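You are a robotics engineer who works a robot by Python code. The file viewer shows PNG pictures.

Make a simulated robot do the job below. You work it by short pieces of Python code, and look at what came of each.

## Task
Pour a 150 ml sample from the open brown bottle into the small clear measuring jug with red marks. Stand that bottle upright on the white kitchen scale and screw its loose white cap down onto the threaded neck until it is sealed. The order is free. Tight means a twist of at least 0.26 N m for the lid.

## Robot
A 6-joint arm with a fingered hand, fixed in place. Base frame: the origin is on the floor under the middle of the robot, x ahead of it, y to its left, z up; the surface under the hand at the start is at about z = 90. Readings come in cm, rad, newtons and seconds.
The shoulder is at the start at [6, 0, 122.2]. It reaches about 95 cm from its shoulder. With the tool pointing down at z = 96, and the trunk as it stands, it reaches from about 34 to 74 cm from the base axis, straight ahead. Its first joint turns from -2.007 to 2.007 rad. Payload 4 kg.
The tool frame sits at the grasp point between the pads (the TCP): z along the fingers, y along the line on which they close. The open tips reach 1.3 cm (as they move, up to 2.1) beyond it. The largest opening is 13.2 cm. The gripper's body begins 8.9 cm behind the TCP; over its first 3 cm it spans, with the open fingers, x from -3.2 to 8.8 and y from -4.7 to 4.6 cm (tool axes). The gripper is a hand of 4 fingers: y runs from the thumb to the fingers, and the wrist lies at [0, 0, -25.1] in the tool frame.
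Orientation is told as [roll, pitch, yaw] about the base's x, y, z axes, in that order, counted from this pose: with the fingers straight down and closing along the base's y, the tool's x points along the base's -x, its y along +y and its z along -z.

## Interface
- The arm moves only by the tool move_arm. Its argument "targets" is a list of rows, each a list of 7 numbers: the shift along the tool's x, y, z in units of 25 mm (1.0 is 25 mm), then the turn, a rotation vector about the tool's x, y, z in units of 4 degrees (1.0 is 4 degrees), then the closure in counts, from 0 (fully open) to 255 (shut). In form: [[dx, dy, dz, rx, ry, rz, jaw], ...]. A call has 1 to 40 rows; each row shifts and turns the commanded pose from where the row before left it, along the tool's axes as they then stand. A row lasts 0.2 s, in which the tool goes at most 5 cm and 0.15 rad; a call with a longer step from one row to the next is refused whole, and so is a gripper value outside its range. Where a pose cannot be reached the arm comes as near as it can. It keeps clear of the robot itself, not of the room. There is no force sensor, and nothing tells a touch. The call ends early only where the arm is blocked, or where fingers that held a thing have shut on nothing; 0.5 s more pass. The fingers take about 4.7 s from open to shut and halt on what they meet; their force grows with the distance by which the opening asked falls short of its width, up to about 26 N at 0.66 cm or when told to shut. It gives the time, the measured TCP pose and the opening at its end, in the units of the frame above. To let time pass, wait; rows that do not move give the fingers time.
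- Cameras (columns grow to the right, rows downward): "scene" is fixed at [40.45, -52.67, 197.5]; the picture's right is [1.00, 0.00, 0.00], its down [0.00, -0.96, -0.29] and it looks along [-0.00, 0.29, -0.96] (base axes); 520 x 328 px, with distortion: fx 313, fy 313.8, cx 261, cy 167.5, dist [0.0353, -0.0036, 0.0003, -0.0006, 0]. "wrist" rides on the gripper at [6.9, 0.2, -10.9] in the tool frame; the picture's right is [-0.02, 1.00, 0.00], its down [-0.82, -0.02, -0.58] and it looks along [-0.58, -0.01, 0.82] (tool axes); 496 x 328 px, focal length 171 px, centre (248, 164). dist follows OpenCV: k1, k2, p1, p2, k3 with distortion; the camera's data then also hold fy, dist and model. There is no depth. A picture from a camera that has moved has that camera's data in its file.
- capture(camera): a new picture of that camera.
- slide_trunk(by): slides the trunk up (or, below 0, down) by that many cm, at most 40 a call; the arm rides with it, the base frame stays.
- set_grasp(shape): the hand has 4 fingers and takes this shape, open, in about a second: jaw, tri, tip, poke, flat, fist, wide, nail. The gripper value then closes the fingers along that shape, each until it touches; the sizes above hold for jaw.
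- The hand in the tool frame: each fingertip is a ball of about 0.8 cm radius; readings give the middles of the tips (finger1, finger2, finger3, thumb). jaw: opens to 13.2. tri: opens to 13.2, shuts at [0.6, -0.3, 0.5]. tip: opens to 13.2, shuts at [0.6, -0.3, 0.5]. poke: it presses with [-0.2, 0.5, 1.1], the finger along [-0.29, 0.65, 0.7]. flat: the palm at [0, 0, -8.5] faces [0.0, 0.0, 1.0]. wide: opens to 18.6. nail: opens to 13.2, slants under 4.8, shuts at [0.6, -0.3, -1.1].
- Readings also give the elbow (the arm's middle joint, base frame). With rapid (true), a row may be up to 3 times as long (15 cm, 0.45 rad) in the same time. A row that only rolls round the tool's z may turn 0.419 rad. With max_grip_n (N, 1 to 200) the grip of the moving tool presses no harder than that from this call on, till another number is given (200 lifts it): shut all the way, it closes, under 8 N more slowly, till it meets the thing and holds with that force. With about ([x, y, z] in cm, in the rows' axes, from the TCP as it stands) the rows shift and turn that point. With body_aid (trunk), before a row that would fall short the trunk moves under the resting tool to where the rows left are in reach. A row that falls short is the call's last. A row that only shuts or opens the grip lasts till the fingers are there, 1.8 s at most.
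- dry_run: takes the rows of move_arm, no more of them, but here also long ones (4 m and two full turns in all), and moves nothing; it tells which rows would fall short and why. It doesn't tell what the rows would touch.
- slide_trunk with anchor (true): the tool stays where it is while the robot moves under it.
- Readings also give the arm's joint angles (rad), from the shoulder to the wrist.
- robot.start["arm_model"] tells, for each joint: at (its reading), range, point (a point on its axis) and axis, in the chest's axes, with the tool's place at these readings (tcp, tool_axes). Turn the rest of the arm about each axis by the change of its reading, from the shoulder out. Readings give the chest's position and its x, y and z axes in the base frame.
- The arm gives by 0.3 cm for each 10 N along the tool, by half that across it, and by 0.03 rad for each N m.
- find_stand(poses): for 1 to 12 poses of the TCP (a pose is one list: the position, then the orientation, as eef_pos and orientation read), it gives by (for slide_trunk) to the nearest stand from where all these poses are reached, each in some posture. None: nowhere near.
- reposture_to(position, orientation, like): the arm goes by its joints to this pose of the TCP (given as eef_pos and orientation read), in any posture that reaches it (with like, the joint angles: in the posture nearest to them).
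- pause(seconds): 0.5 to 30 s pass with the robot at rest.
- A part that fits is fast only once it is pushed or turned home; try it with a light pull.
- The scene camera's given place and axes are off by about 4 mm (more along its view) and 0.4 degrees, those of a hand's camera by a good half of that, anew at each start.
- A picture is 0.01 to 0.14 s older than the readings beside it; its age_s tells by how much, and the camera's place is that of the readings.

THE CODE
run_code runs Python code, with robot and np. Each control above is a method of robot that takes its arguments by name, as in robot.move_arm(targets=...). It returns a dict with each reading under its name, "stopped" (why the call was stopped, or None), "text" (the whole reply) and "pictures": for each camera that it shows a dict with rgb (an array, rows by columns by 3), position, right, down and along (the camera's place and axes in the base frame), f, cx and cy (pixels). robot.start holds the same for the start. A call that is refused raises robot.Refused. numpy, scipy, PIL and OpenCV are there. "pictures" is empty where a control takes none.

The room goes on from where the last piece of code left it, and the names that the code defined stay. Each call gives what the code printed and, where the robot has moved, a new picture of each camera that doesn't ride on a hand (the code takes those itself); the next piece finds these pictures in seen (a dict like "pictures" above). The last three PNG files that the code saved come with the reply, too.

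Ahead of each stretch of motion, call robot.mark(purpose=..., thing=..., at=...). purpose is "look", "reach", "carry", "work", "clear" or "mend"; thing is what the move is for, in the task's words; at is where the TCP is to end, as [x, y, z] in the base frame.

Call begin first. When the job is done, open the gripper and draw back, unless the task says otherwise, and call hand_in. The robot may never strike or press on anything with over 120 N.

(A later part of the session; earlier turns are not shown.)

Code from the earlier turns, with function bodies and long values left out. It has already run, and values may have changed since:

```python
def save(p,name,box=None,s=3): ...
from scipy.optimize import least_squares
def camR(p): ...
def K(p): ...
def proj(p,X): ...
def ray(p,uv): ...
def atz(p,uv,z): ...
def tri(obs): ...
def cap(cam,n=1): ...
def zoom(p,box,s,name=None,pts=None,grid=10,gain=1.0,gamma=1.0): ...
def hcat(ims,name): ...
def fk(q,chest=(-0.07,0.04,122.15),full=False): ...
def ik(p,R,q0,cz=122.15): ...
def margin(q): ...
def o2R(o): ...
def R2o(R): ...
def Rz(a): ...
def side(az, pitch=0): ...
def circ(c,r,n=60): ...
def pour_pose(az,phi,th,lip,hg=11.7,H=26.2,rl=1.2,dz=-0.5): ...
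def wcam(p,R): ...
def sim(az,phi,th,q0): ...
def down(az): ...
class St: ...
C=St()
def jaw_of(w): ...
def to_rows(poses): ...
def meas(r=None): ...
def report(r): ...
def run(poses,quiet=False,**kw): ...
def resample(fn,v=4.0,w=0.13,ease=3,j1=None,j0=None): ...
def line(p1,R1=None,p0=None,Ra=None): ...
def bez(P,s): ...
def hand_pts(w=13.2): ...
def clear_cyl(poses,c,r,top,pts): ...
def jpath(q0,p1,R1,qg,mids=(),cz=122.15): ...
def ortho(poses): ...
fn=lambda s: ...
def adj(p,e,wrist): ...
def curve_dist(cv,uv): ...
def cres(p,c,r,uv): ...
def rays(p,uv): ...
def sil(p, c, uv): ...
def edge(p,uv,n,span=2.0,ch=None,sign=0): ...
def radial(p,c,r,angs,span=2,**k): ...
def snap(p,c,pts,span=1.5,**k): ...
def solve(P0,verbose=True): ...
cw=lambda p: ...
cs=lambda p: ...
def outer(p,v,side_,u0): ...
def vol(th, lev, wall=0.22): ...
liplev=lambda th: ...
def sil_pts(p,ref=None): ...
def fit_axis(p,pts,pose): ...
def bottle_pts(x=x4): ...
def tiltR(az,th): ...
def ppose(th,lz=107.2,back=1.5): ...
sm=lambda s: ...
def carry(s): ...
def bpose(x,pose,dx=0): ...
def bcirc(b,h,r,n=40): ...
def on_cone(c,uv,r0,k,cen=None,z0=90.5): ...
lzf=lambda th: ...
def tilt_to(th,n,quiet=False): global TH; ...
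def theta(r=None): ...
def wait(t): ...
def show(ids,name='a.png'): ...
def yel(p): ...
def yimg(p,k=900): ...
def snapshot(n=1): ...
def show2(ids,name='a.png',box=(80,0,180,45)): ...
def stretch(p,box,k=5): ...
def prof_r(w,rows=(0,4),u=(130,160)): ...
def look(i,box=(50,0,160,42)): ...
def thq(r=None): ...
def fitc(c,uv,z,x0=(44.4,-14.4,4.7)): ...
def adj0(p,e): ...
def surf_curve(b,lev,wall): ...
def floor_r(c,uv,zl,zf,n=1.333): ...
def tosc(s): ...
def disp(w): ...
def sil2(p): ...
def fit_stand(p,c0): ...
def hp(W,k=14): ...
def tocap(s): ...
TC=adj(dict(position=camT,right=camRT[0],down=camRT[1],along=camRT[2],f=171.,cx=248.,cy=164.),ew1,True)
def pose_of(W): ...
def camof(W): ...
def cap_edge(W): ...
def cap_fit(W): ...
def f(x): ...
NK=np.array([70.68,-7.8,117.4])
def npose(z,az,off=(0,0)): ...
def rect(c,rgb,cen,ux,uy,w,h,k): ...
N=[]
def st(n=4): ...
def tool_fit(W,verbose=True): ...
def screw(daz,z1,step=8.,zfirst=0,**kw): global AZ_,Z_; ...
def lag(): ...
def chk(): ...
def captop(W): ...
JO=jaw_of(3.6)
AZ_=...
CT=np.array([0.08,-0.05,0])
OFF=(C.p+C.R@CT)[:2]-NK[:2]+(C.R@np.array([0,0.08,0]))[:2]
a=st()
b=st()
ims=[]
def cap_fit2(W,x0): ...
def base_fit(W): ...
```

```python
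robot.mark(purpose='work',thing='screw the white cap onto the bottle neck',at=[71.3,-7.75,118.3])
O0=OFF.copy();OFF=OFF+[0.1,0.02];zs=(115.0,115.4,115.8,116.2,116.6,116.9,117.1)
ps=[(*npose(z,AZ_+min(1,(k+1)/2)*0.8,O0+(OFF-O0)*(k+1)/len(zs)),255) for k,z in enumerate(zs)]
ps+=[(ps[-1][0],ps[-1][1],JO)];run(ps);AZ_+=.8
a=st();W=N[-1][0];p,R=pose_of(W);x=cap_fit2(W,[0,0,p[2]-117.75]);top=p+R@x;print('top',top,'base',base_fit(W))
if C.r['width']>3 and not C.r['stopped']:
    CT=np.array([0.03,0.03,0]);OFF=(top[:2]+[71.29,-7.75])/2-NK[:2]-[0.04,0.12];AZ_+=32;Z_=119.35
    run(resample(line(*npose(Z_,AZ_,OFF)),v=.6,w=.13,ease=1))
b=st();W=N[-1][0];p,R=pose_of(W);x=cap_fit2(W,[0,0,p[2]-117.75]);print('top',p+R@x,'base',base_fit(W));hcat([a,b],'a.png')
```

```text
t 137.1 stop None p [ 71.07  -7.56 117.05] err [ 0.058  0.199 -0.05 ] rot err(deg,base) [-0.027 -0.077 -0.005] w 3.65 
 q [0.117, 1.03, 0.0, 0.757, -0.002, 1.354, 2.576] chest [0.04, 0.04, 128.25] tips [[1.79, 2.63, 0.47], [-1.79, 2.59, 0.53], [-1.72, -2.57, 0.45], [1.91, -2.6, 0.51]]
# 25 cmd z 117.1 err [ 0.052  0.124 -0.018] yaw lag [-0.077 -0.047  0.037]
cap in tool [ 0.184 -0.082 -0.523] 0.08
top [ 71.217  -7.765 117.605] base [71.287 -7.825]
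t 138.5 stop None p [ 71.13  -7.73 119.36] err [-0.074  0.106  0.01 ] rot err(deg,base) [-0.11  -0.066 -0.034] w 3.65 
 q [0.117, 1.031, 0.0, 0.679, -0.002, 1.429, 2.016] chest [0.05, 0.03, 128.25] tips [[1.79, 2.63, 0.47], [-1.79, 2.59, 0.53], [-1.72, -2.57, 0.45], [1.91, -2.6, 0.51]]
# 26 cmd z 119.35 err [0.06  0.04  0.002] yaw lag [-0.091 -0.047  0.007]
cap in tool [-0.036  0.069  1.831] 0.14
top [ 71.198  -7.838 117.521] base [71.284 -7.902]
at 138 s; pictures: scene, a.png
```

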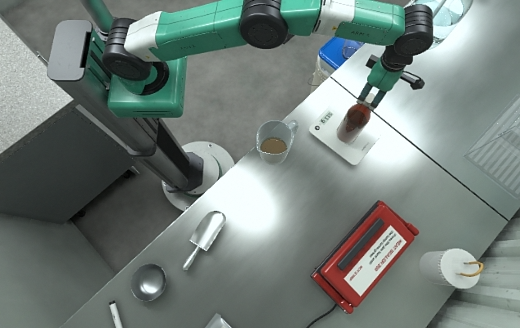

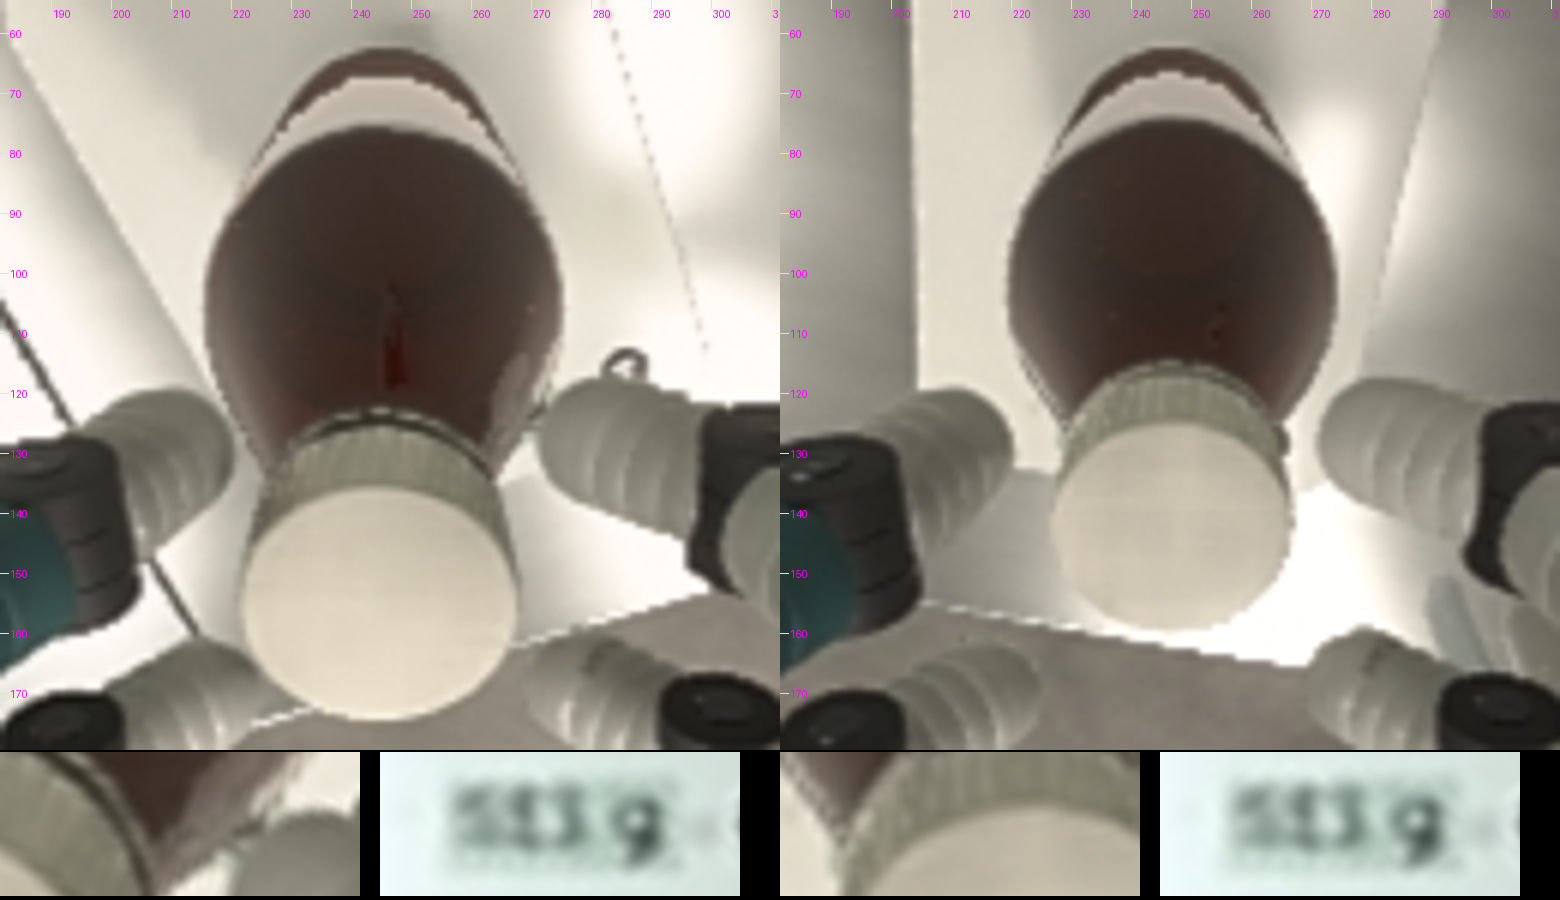

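```python
run([(*npose(Z_,AZ_,OFF),255)],max_grip_n=15);a=st();lag()
if not C.r['stopped']:
    run([(*npose(z,AZ_,OFF),255) for z in(119.1,118.85,118.6,118.35,118.1,117.85,117.6,117.45)]);Z_=117.45
def chk2():
    W=N[-1][0];p,R=pose_of(W);print('tcp',p,'base',base_fit(W));lag()
b=st();chk2();hcat([a,b],'a.png')
```

```text
t 140.6 stop None p [ 71.13  -7.69 119.38] err [-0.074  0.146  0.03 ] rot err(deg,base) [-0.092 -0.145 -0.149] w 0.07 
 q [0.115, 1.03, 0.0, 0.682, -0.003, 1.426, 2.019] chest [0.04, 0.03, 128.25] tips [[1.79, 1.14, 0.55], [-1.82, 0.84, 0.56], [-1.79, -0.97, 0.52], [1.85, -0.73, 0.45]]
# 27 cmd z 119.35 err [0.058 0.096 0.065] yaw lag [-0.142 -0.148 -0.111]
  J7 lag (rad) 0.0006 fk yaw lag deg -0.04
t 142.7 stop None p [ 71.08  -7.79 118.97] err [-0.124  0.046  1.52 ] rot err(deg,base) [-0.327 -0.946 -0.204] w 0.25 
 q [0.117, 1.023, 0.0, 0.719, -0.003, 1.386, 2.019] chest [-0.32, 0.04, 128.25] tips [[1.88, 1.01, 0.46], [-1.76, 0.12, 0.11], [-1.74, -1.01, 0.43], [1.9, 0.0, 0.03]]
# 28 cmd z 117.45 err [-0.11   0.008  1.539] yaw lag [-0.247 -0.935 -0.163]
tcp [ 71.095  -7.828 118.989] base [71.317 -7.757]
  J7 lag (rad) 0.0006 fk yaw lag deg -0.15
at 143 s; pictures: scene, a.png
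```

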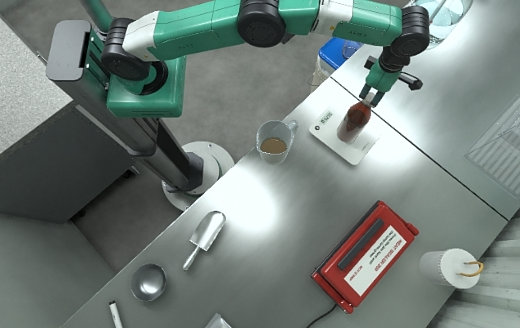

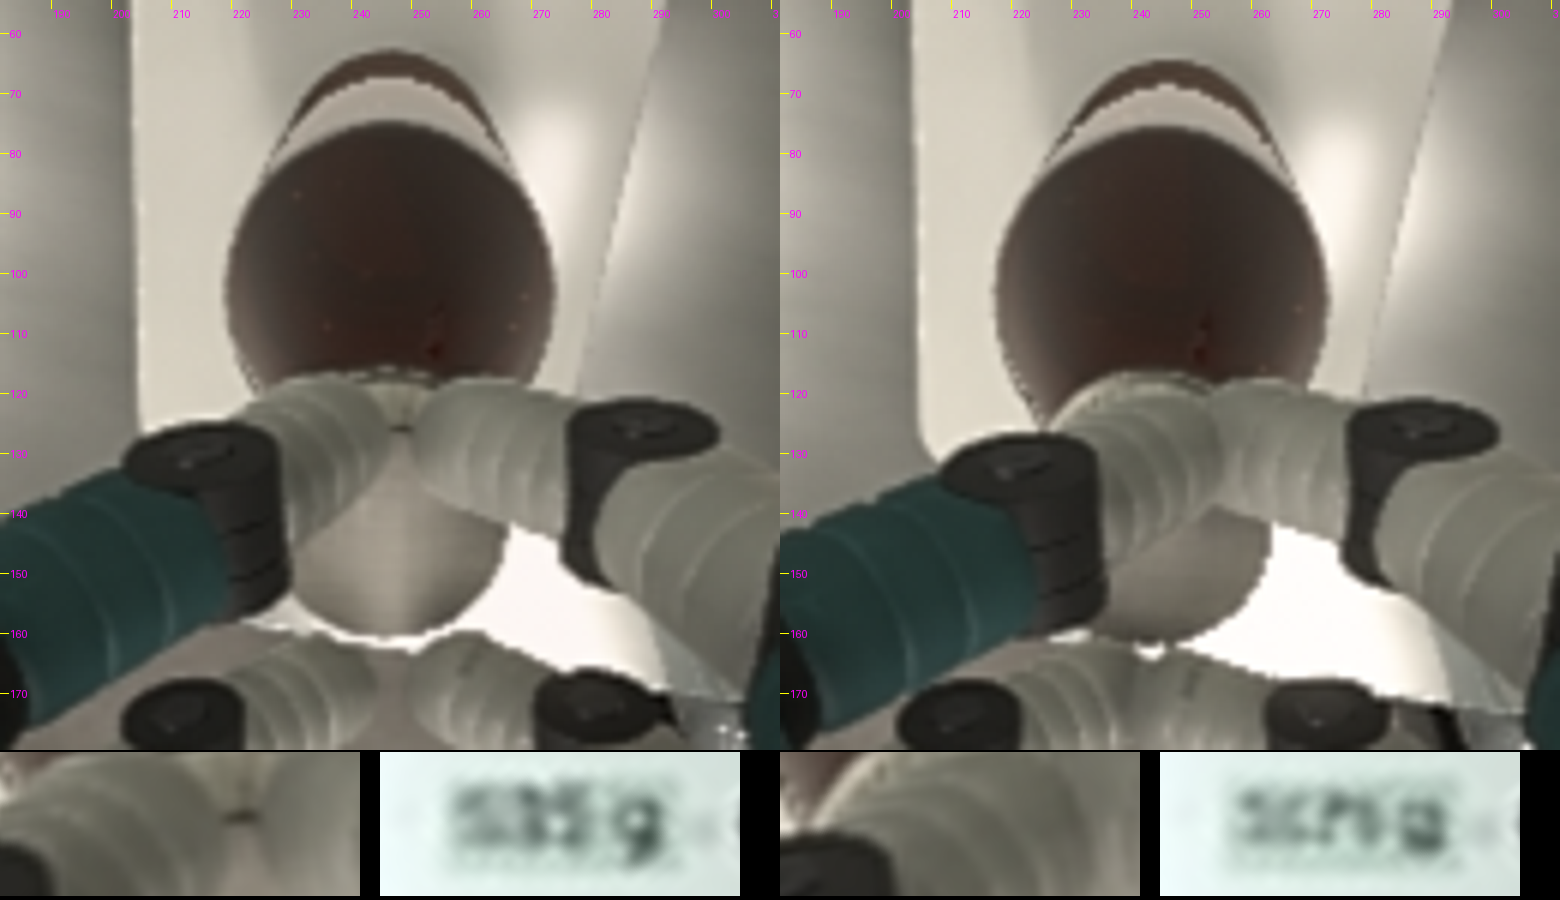

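```python
CT=np.array([0.06,-0.13,0]);OFF=(C.p+C.R@CT)[:2]-NK[:2]+[0.04,0]
run([(*npose(z,AZ_,OFF),255) for z in(117.2,116.95,116.7,116.55)]);Z_=116.55;a=st();chk2()
screw(7,116.5,step=3.5);b=st();chk2();hcat([a,b],'a.png')
```

```text
t 143.8 stop None p [ 71.05  -7.83 118.71] err [-0.194  0.006  2.16 ] rot err(deg,base) [-0.377 -1.456 -0.086] w 0.33 
 q [0.117, 1.021, 0.0, 0.728, -0.005, 1.37, 2.019] chest [-0.52, 0.08, 128.29] tips [[1.75, 1.04, 0.51], [-1.76, 0.12, 0.11], [-1.81, -0.89, 0.41], [1.9, 0.0, 0.03]]
# 29 cmd z 116.55 err [-0.151 -0.007  2.25 ] yaw lag [-0.409 -1.424 -0.061]
tcp [ 71.093  -7.843 118.8  ] base [71.343 -7.788]
  J7 lag (rad) 0.0006 fk yaw lag deg -0.13
t 144.5 stop None p [ 71.03  -7.73 118.87] err [-0.206  0.091  2.37 ] rot err(deg,base) [-0.148 -1.279  0.67 ] w 0.38 
 q [0.117, 1.025, 0.0, 0.721, 0.0, 1.377, 2.128] chest [-0.5, 0.1, 128.27] tips [[1.75, 1.04, 0.51], [-1.76, 0.12, 0.11], [-1.81, -0.89, 0.41], [1.9, 0.0, 0.03]]
# 30 cmd z 116.5 err [-0.098  0.114  2.36 ] yaw lag [-0.123 -1.296  0.654]
tcp [ 71.137  -7.707 118.86 ] base [71.392 -7.571]
  J7 lag (rad) 0.0138 fk yaw lag deg 0.57
at 145 s; pictures: scene, a.png
```

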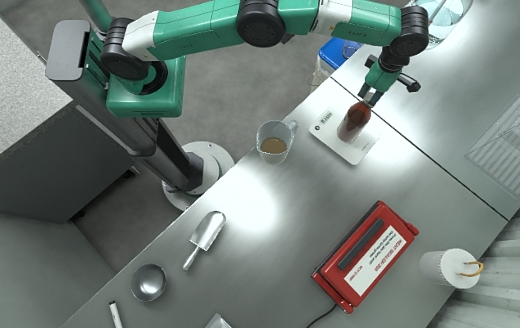

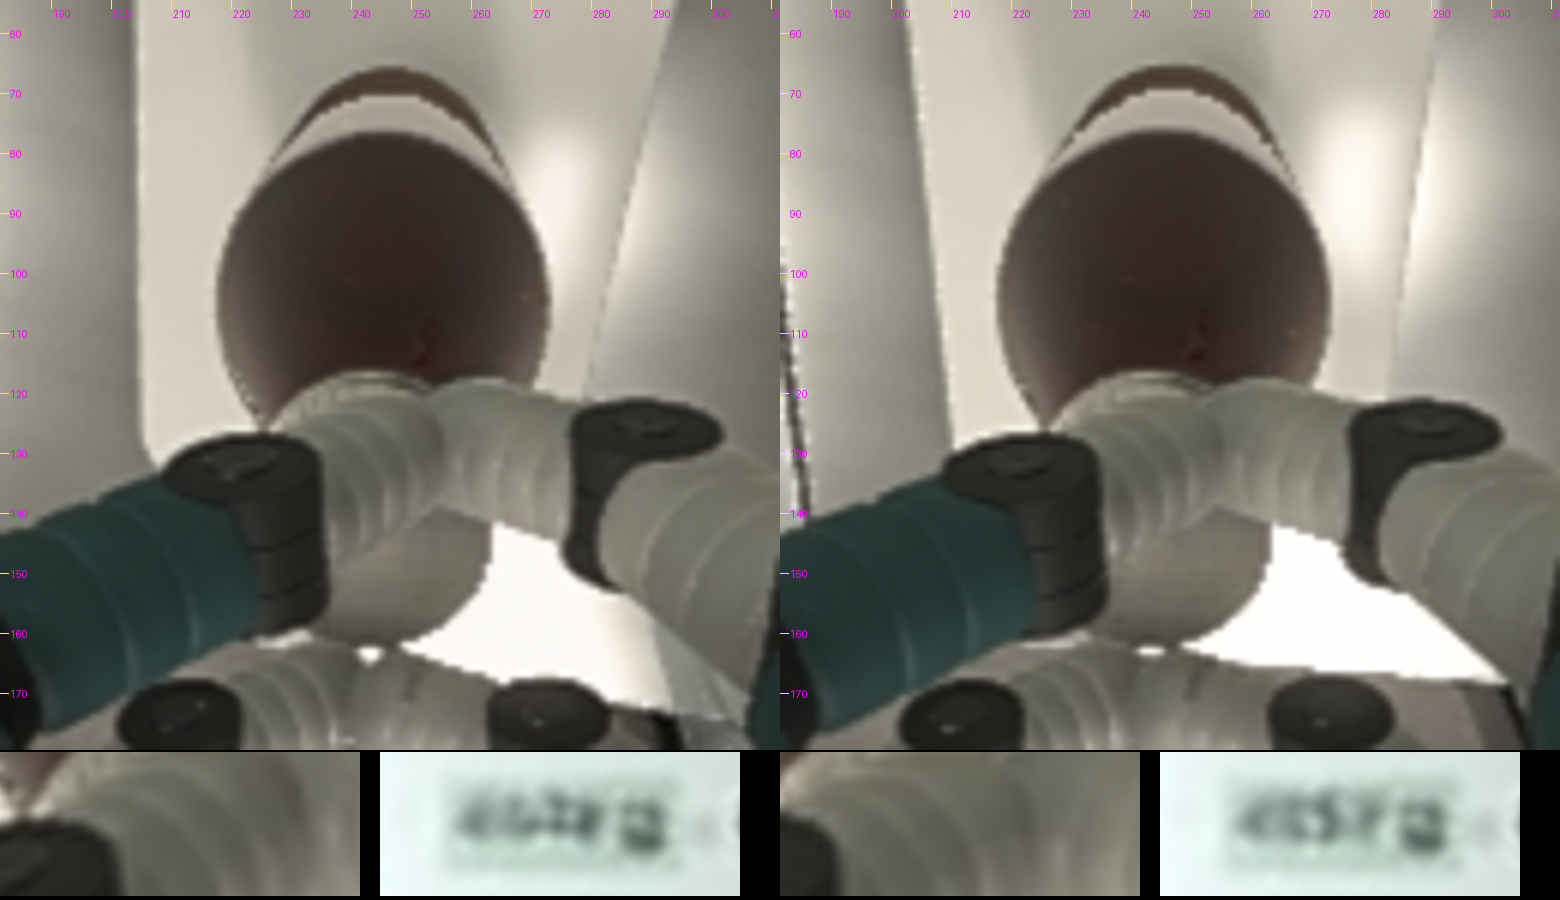

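```python
screw(8,116.45,step=4);a=st();chk2();hcat([a,zoom(N[-1][1],(300,65,400,175),8)],'a.png')
```

```text
t 145.3 stop None p [ 71.    -7.53 118.92] err [-0.228  0.272  2.47 ] rot err(deg,base) [-0.408 -1.488  1.052] w 0.43 
 q [0.115, 1.019, 0.0, 0.73, -0.003, 1.37, 2.262] chest [-0.49, 0.12, 128.28] tips [[1.87, 0.98, 0.5], [-1.76, 0.12, 0.11], [-1.81, -0.89, 0.41], [1.9, 0.0, 0.03]]
# 31 cmd z 116.45 err [-0.144  0.225  2.501] yaw lag [-0.369 -1.432  1.1  ]
tcp [ 71.084  -7.577 118.951] base [71.431 -7.492]
  J7 lag (rad) 0.0194 fk yaw lag deg 1.04
at 145 s; pictures: scene, a.png
```

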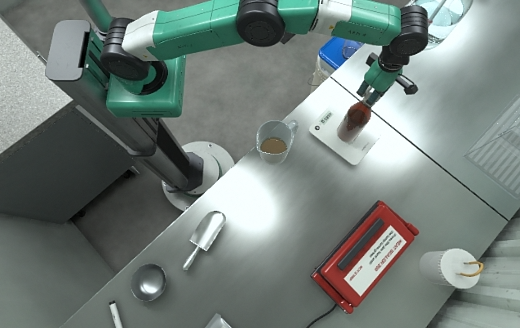

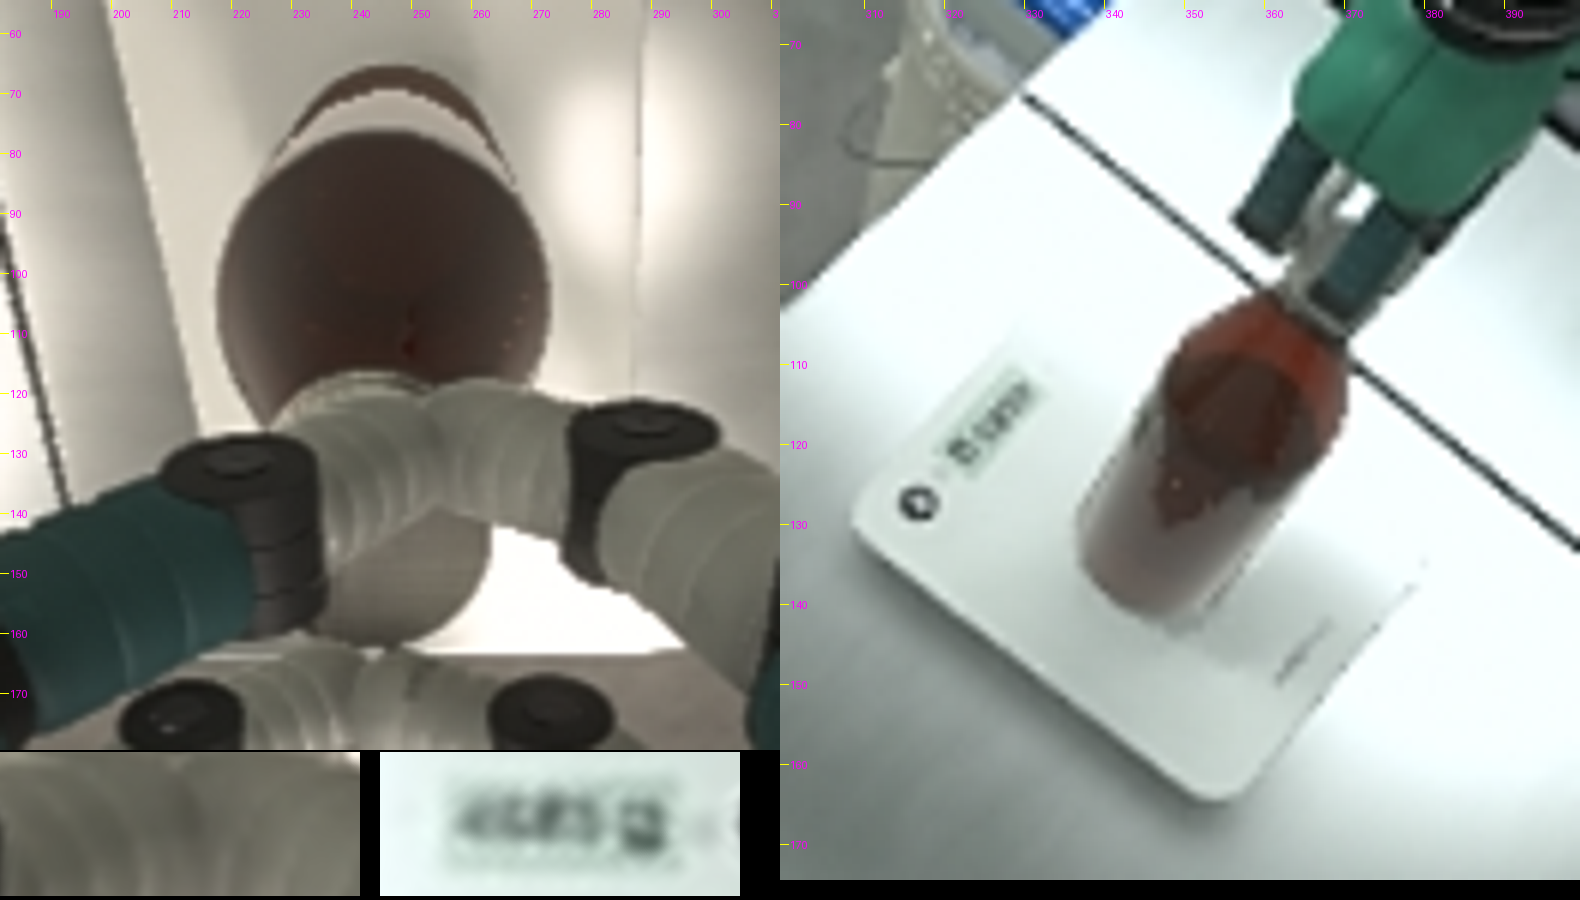

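```python
END=np.array([58.,2.,132.])
robot.mark(purpose='clear',thing='capped brown bottle',at=[float(v) for v in END])
O0=OFF.copy();OFF=OFF+[-0.04,0.14];zs=(116.8,117.2,117.6,118.0,118.4,118.75,119.05,119.35,119.7,120.2,120.8)
ps=[(*npose(z,AZ_+min(1,(k+1)/3)*1.0,O0+(OFF-O0)*min(1,(k+1)/7)),255) for k,z in enumerate(zs)]
pa,Ra,_=ps[-1]
back=resample(lambda s:(bez([pa,pa+[-2,1,3.5],END],s),Ra),v=2.5,j0=235,j1=60)
t=robot.dry_run(targets=to_rows(ps+back))['text'];print(t)
if 'every row' in t:
    r=run(ps)
    if r['stopped']: print('stopped at',r['eef_pos'])
    else: run(back+[(back[-1][0],Ra,0)],max_grip_n=200)
cap('wrist',2);WF=cap('wrist',6);SF=cap('scene',8);save(WF,'a.png');save(SF,'b.png')
```

```text
every row is in reach
fingertips at the last pose, as now bent (base frame): [[58.5, 0.2, 131.5], [56.6, 3.4, 131.9], [57.3, 4.1, 131.6], [59.3, 0.8, 131.9]]
t 147.9 stop None p [ 71.01  -7.48 121.07] err [-0.179  0.185  0.27 ] rot err(deg,base) [-0.002 -0.081  0.158] w 0.0 
 q [0.113, 1.025, 0.0, 0.639, 0.0, 1.475, 2.262] chest [-0.04, -0.01, 128.15] tips [[1.79, 0.84, 0.52], [-1.88, 0.41, 0.31], [-1.87, -0.88, 0.53], [1.9, -0.41, 0.45]]
t 150.7 stop None p [ 57.98   2.13 131.98] err [-0.02  0.13 -0.02] rot err(deg,base) [-0.078  0.164  0.158] w 13.11 
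 q [-0.042, 0.501, 0.0, 1.309, -0.002, 1.332, 2.417] chest [-0.01, -0.01, 128.13] tips [[1.83, 7.33, 0.45], [-1.78, 7.45, 0.62], [-1.84, -7.41, 0.47], [1.97, -7.41, 0.54]]
at 151 s; pictures: scene, a.png, b.png
```

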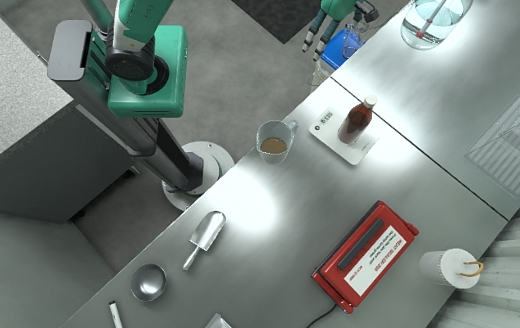

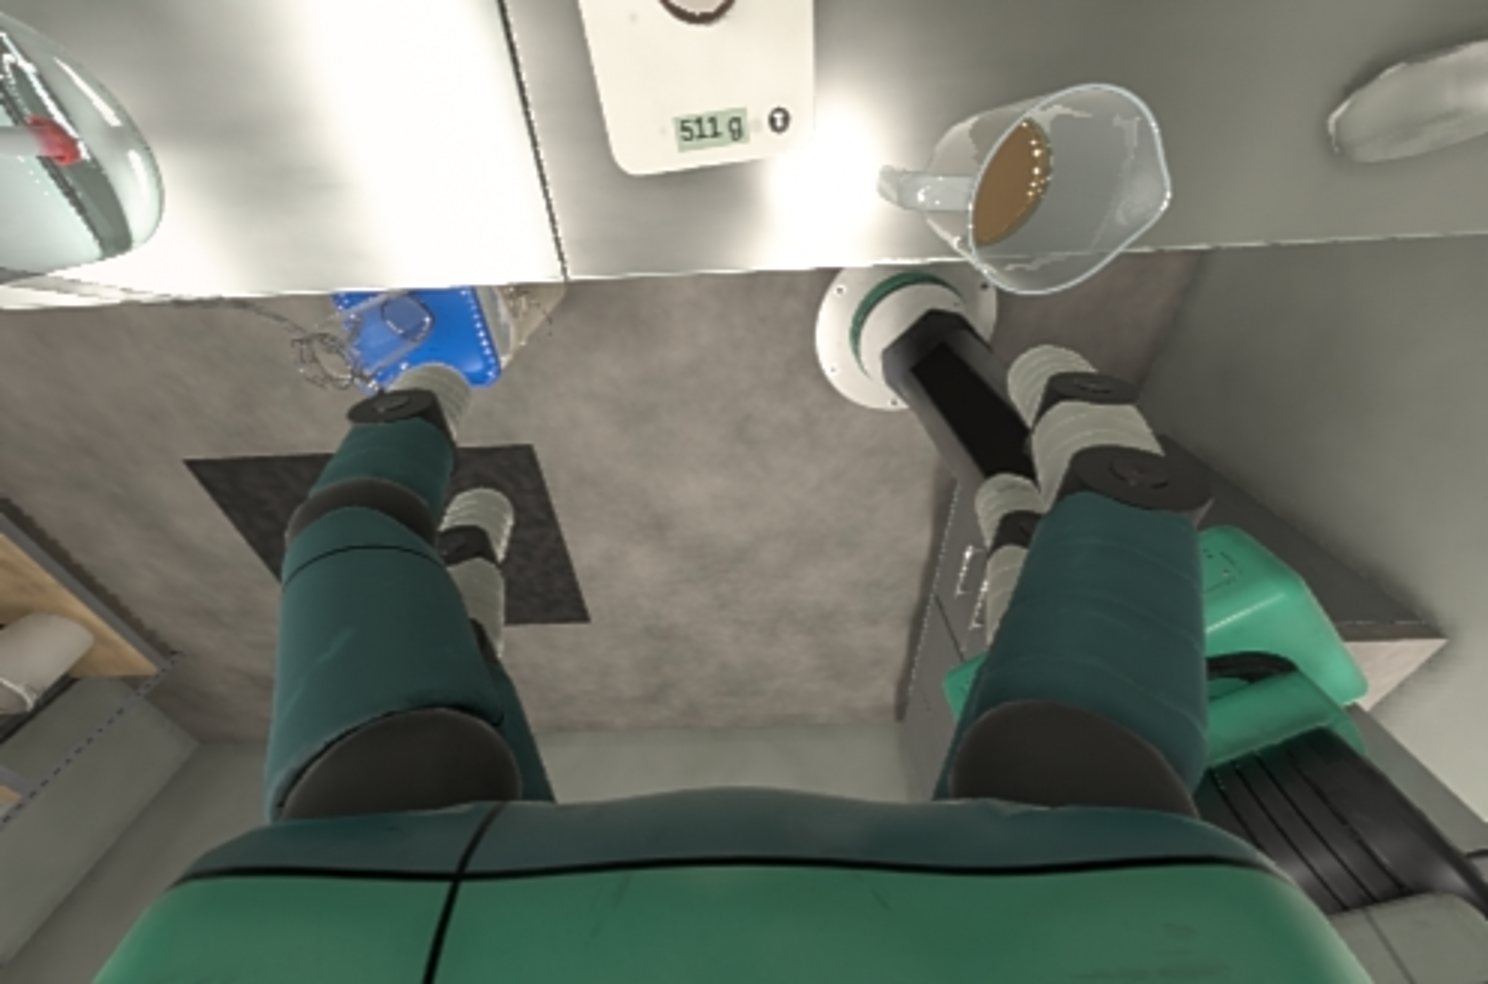

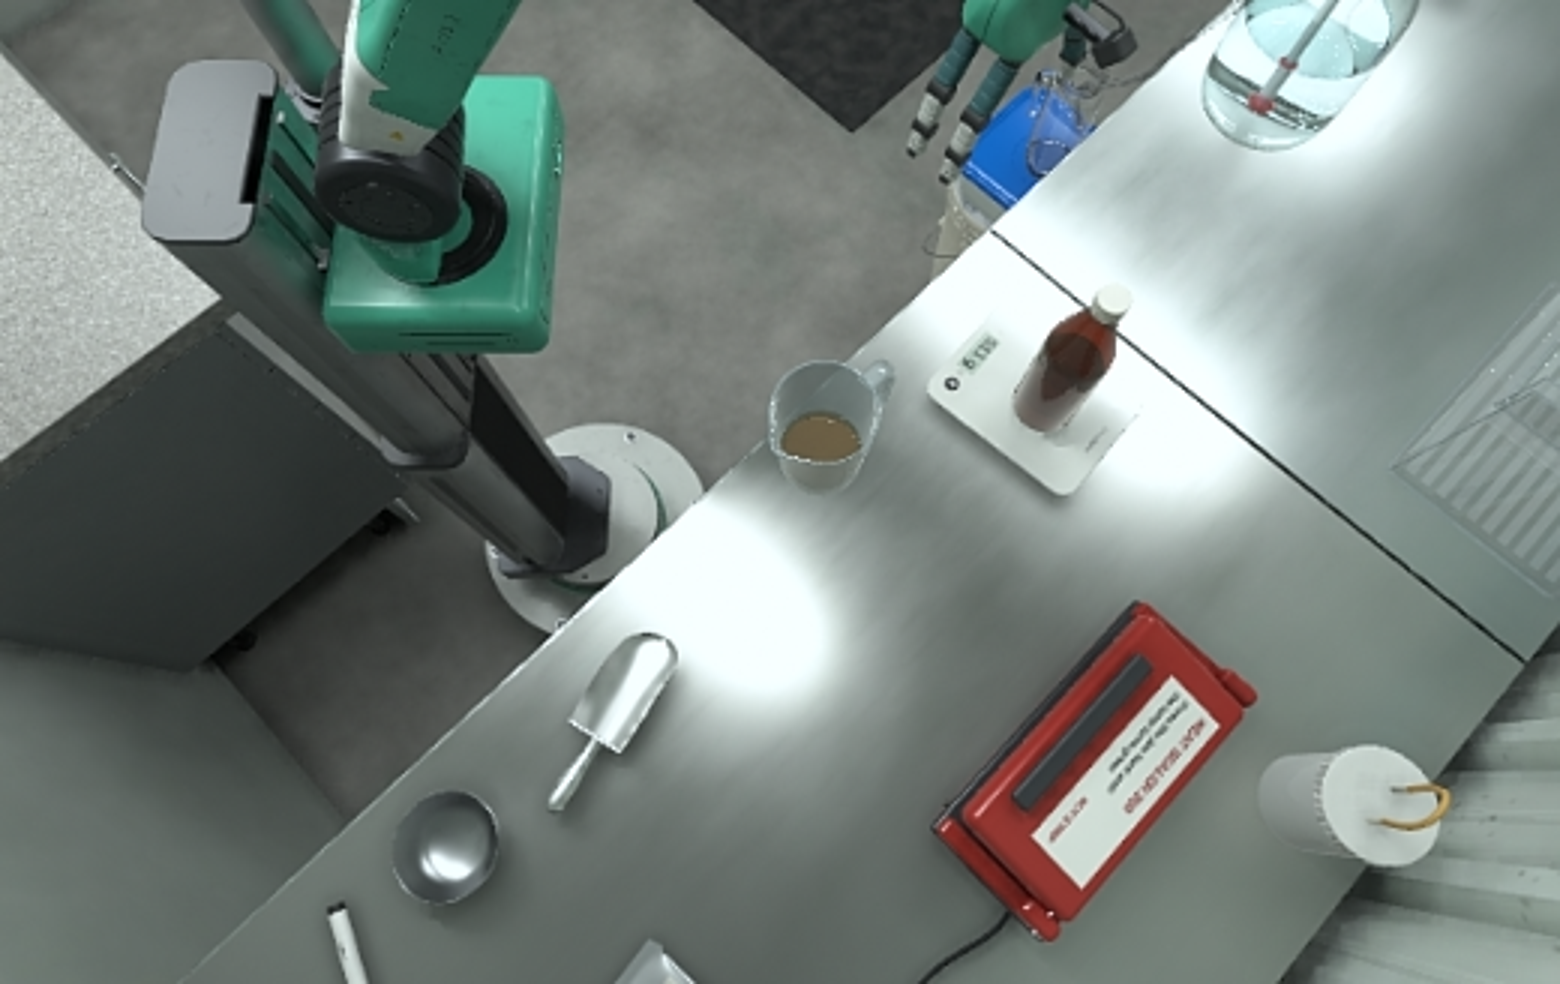

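Request:
hand_in()

```text
Handed in.
```

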